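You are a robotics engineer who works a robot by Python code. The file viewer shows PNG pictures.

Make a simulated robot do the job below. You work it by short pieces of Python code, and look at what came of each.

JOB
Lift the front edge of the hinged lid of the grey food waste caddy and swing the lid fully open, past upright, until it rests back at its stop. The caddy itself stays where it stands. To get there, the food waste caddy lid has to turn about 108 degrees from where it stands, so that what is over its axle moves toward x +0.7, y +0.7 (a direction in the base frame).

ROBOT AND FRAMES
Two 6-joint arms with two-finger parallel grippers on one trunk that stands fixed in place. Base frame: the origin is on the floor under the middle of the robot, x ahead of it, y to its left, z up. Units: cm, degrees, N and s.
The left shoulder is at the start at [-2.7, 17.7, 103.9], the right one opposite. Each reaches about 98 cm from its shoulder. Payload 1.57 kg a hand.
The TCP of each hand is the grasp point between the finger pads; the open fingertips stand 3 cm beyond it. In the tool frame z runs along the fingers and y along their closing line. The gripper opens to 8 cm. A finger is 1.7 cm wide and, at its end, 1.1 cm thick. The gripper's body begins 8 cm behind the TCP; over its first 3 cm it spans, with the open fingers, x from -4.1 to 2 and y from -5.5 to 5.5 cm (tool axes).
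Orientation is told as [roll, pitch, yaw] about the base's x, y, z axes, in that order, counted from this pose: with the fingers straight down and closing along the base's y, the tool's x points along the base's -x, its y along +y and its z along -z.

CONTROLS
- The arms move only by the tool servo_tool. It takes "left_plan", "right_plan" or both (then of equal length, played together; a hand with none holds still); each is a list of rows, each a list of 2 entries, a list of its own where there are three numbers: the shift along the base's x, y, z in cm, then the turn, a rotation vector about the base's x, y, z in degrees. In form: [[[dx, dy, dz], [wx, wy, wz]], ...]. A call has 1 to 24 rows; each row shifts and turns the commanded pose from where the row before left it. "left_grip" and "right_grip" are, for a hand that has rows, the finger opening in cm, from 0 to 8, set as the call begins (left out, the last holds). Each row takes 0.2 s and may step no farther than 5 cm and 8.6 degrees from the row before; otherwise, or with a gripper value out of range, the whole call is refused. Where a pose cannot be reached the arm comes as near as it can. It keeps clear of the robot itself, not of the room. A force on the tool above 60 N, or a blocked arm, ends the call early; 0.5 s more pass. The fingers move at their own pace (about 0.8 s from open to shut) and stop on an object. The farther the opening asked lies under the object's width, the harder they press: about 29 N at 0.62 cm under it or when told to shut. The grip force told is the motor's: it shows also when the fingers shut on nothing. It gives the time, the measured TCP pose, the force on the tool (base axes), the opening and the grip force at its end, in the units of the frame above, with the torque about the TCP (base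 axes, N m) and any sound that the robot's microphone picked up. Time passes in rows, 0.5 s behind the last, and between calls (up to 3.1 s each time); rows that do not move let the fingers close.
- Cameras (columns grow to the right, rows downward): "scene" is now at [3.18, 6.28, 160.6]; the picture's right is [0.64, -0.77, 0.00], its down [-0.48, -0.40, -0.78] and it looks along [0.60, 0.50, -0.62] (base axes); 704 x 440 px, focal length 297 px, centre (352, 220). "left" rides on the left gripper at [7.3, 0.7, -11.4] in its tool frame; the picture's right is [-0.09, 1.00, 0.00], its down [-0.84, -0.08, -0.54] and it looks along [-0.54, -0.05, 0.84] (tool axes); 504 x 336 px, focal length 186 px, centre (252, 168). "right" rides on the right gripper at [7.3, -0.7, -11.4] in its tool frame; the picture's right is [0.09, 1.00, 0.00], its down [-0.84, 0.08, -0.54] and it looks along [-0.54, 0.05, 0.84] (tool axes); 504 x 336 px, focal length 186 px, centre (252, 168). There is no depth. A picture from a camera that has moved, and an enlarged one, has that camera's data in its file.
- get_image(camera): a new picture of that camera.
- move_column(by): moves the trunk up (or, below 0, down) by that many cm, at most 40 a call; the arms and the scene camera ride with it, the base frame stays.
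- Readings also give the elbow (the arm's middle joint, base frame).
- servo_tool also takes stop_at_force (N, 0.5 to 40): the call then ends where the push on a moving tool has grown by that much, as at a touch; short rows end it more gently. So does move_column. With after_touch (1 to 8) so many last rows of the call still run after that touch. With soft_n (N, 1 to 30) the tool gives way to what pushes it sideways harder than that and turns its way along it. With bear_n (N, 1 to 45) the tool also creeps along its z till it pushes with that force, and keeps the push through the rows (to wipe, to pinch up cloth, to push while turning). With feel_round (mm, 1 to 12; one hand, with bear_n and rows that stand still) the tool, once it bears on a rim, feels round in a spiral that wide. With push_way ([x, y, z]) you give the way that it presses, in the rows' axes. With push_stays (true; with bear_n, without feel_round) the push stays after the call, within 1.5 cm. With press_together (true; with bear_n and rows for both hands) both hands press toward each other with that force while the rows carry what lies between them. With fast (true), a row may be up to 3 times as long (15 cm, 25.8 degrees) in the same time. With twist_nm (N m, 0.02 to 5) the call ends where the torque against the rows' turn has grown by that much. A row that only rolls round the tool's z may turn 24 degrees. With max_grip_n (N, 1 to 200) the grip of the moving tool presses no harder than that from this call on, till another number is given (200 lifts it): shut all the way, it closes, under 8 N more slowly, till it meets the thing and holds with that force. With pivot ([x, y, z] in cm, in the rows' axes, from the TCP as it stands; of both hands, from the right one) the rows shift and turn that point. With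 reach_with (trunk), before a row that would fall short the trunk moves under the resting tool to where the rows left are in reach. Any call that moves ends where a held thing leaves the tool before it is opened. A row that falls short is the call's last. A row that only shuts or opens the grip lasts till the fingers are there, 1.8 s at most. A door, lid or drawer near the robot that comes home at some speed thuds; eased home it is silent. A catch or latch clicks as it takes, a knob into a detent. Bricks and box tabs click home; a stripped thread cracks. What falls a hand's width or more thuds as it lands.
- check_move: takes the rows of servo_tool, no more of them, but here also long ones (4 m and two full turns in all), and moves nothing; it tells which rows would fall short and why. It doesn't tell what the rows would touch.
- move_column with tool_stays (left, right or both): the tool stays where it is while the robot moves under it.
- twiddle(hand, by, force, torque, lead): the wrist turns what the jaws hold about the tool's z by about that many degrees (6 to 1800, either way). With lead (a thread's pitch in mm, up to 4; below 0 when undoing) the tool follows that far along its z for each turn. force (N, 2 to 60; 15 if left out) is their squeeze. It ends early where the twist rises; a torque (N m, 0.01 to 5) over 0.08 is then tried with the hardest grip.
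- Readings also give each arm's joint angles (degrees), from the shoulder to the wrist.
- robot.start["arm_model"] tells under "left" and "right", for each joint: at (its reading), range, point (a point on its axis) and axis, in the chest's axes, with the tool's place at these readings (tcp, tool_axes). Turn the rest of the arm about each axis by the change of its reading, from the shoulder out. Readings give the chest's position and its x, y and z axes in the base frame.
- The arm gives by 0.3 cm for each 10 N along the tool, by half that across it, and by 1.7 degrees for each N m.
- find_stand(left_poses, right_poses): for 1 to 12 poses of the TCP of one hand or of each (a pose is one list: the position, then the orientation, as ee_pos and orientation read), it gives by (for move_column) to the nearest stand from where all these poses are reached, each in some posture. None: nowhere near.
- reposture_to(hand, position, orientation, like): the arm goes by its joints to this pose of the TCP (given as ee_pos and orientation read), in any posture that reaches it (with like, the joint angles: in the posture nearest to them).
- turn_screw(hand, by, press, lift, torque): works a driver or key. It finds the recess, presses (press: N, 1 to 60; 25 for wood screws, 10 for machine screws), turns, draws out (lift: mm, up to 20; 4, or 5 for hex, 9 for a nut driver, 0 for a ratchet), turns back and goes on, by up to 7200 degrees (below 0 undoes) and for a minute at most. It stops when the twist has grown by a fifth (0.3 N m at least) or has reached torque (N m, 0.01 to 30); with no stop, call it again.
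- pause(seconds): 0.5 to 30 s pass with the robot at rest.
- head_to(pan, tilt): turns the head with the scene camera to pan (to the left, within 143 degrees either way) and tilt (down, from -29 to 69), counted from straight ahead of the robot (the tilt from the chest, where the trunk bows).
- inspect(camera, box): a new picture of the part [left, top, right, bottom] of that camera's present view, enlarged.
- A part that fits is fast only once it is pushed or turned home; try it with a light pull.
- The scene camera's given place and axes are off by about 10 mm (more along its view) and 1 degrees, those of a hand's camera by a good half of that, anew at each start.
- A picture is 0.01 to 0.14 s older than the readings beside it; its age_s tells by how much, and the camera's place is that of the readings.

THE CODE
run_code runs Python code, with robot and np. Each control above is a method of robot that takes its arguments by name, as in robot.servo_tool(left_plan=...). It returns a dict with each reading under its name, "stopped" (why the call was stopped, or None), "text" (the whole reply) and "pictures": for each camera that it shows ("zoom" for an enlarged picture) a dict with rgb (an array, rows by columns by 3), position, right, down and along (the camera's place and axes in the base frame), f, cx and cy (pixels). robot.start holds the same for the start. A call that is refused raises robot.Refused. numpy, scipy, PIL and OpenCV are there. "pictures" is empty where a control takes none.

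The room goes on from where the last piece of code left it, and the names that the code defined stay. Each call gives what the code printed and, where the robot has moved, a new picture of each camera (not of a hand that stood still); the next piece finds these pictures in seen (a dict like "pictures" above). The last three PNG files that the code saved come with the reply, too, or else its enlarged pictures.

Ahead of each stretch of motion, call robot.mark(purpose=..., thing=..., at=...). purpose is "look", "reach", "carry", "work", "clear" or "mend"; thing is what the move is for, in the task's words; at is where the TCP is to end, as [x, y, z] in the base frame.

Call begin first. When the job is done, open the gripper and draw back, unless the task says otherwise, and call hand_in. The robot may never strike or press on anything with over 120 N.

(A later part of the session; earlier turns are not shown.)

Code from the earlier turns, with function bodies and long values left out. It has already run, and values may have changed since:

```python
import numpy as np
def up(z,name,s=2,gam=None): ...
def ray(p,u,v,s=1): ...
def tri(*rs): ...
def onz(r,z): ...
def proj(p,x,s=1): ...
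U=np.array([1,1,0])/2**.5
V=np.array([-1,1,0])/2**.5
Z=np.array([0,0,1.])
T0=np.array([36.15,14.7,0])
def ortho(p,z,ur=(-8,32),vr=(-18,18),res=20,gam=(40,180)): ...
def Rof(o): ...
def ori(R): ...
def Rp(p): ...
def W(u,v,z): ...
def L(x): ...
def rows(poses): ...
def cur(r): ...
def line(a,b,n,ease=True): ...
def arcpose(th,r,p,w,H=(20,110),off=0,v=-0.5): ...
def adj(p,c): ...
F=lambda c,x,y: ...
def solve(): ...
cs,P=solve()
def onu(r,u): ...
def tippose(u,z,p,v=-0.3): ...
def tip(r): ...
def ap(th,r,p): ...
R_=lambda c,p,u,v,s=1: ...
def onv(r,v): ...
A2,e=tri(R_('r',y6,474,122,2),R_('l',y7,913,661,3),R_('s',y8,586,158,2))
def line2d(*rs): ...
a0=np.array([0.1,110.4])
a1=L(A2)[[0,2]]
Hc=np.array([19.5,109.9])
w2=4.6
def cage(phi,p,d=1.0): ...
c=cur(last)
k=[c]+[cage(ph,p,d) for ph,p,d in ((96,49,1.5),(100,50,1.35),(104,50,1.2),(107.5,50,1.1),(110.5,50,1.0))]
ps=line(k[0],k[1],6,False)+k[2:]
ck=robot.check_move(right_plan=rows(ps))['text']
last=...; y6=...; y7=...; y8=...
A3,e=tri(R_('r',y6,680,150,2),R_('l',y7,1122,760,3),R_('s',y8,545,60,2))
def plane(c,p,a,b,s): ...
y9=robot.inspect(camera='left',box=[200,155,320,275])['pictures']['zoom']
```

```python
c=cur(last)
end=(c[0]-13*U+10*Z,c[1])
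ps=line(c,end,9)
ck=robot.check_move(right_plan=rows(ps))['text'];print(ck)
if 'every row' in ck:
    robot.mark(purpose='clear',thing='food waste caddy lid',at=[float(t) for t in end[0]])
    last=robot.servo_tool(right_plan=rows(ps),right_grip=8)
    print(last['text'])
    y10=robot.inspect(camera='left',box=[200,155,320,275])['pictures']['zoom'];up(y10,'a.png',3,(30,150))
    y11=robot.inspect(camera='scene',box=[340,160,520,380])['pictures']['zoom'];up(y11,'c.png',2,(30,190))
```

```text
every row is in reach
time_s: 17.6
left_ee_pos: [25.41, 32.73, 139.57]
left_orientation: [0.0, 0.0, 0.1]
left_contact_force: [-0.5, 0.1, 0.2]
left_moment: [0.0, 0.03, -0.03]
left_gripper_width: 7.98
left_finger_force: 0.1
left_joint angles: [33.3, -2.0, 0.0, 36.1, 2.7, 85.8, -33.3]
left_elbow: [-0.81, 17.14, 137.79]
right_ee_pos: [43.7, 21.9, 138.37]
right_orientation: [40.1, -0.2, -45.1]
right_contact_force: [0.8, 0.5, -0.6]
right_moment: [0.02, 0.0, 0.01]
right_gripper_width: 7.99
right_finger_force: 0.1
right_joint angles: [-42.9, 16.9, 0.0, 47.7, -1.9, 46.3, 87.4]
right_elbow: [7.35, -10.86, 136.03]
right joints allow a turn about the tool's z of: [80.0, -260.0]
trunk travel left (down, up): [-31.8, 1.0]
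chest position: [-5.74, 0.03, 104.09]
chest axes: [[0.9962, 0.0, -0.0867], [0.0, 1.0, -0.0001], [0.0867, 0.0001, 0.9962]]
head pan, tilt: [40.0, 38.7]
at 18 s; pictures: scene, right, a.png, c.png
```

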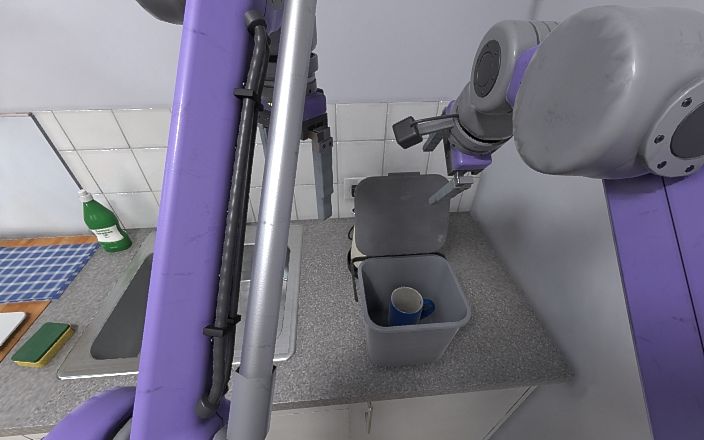

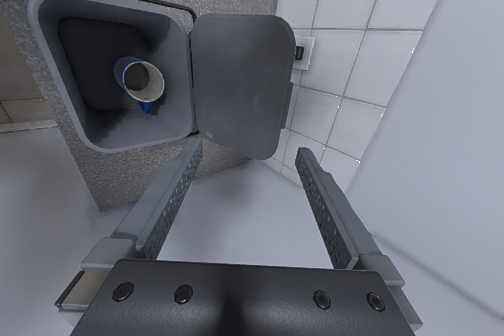

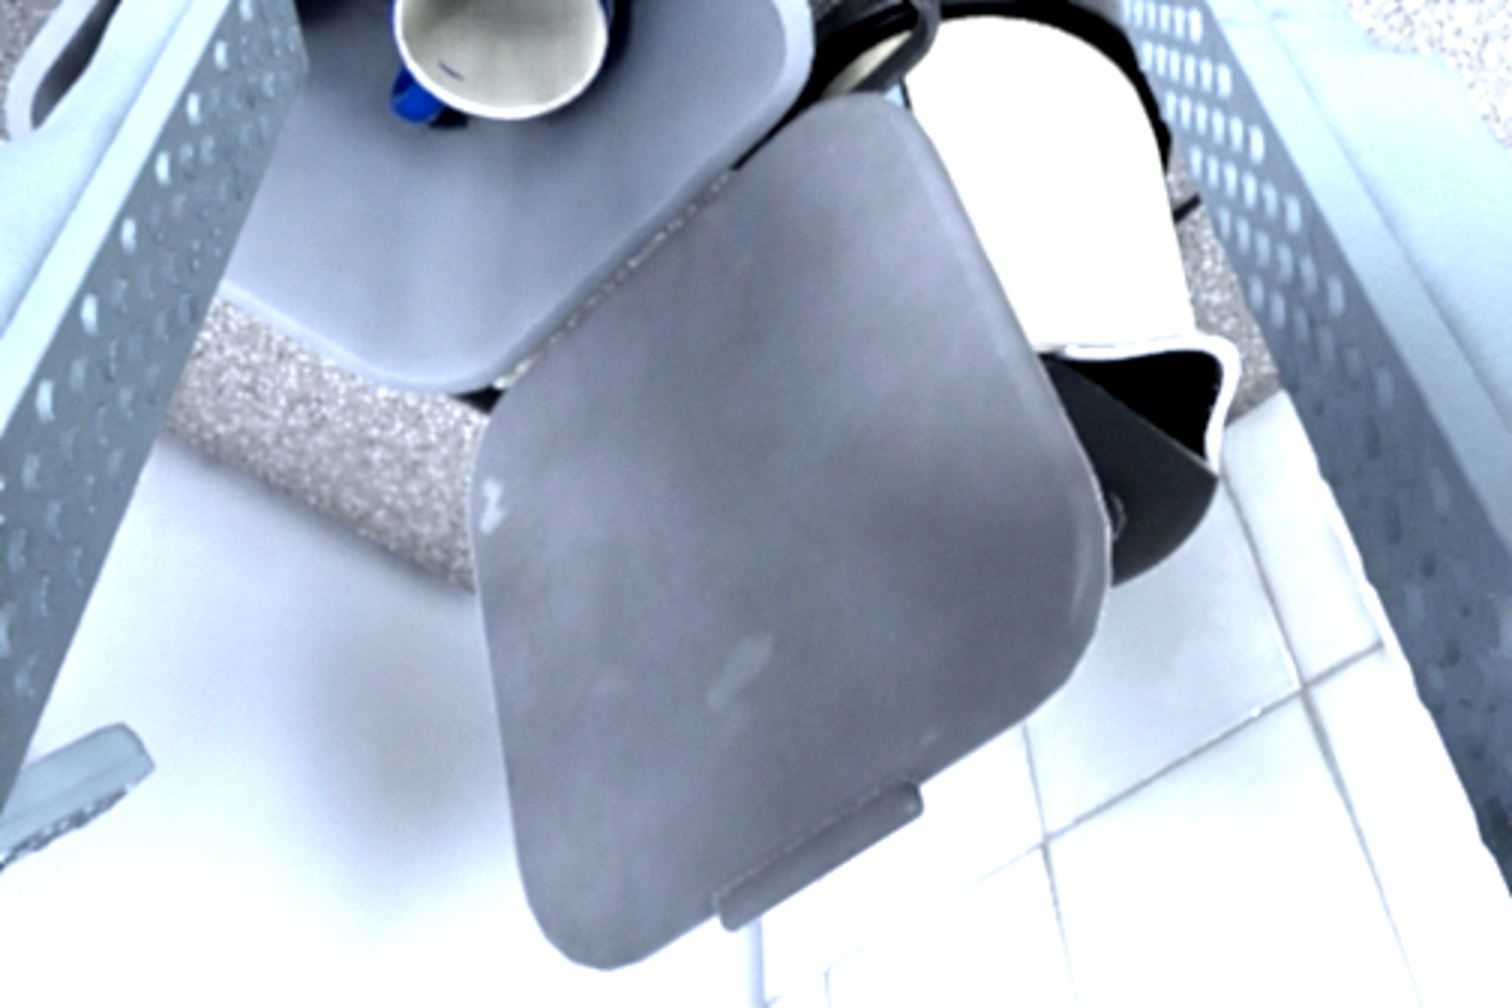

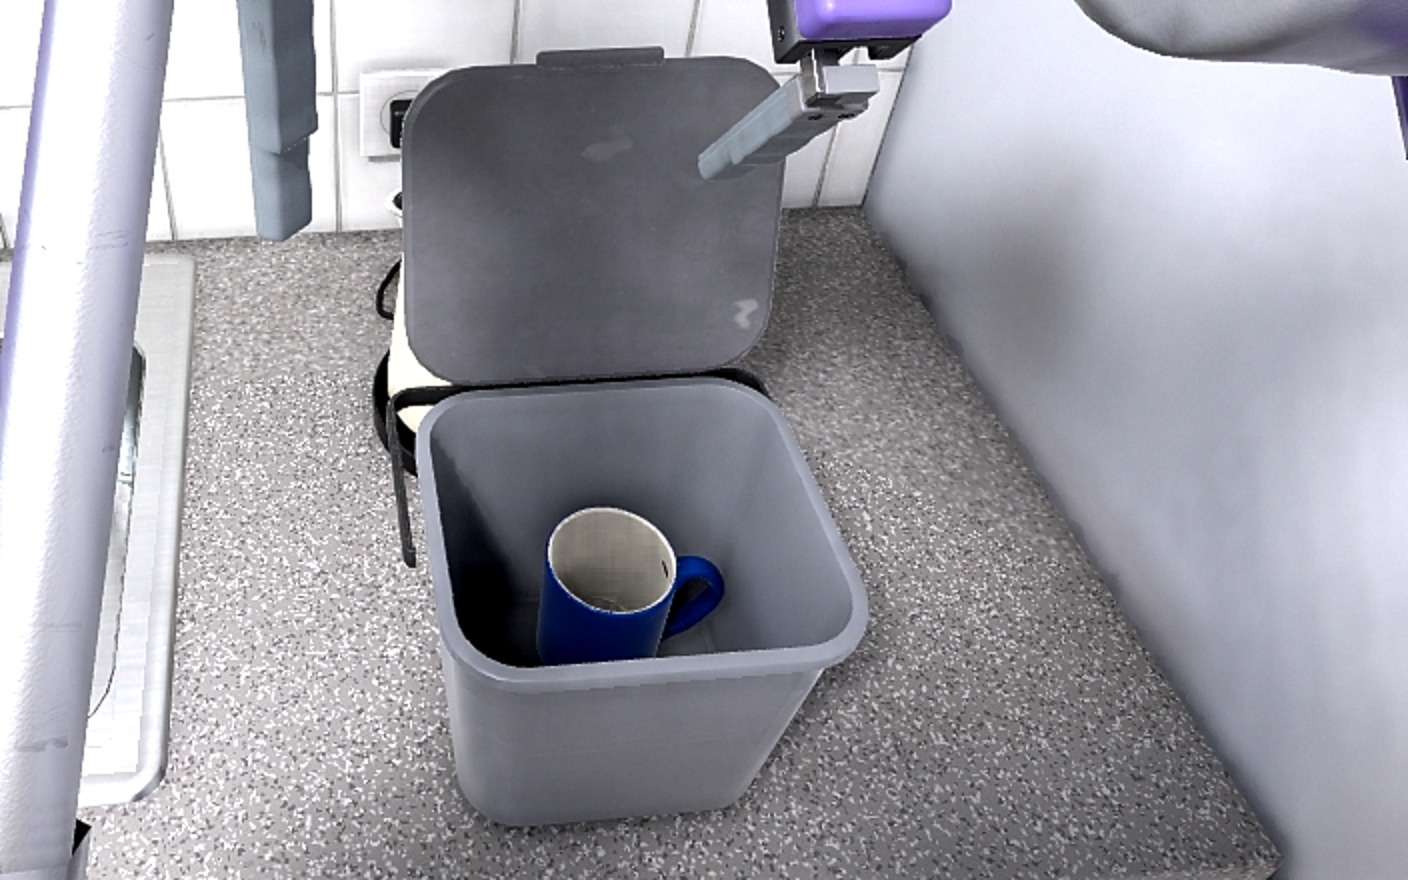

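Request:
hand_in()

```text
Handed in.
```

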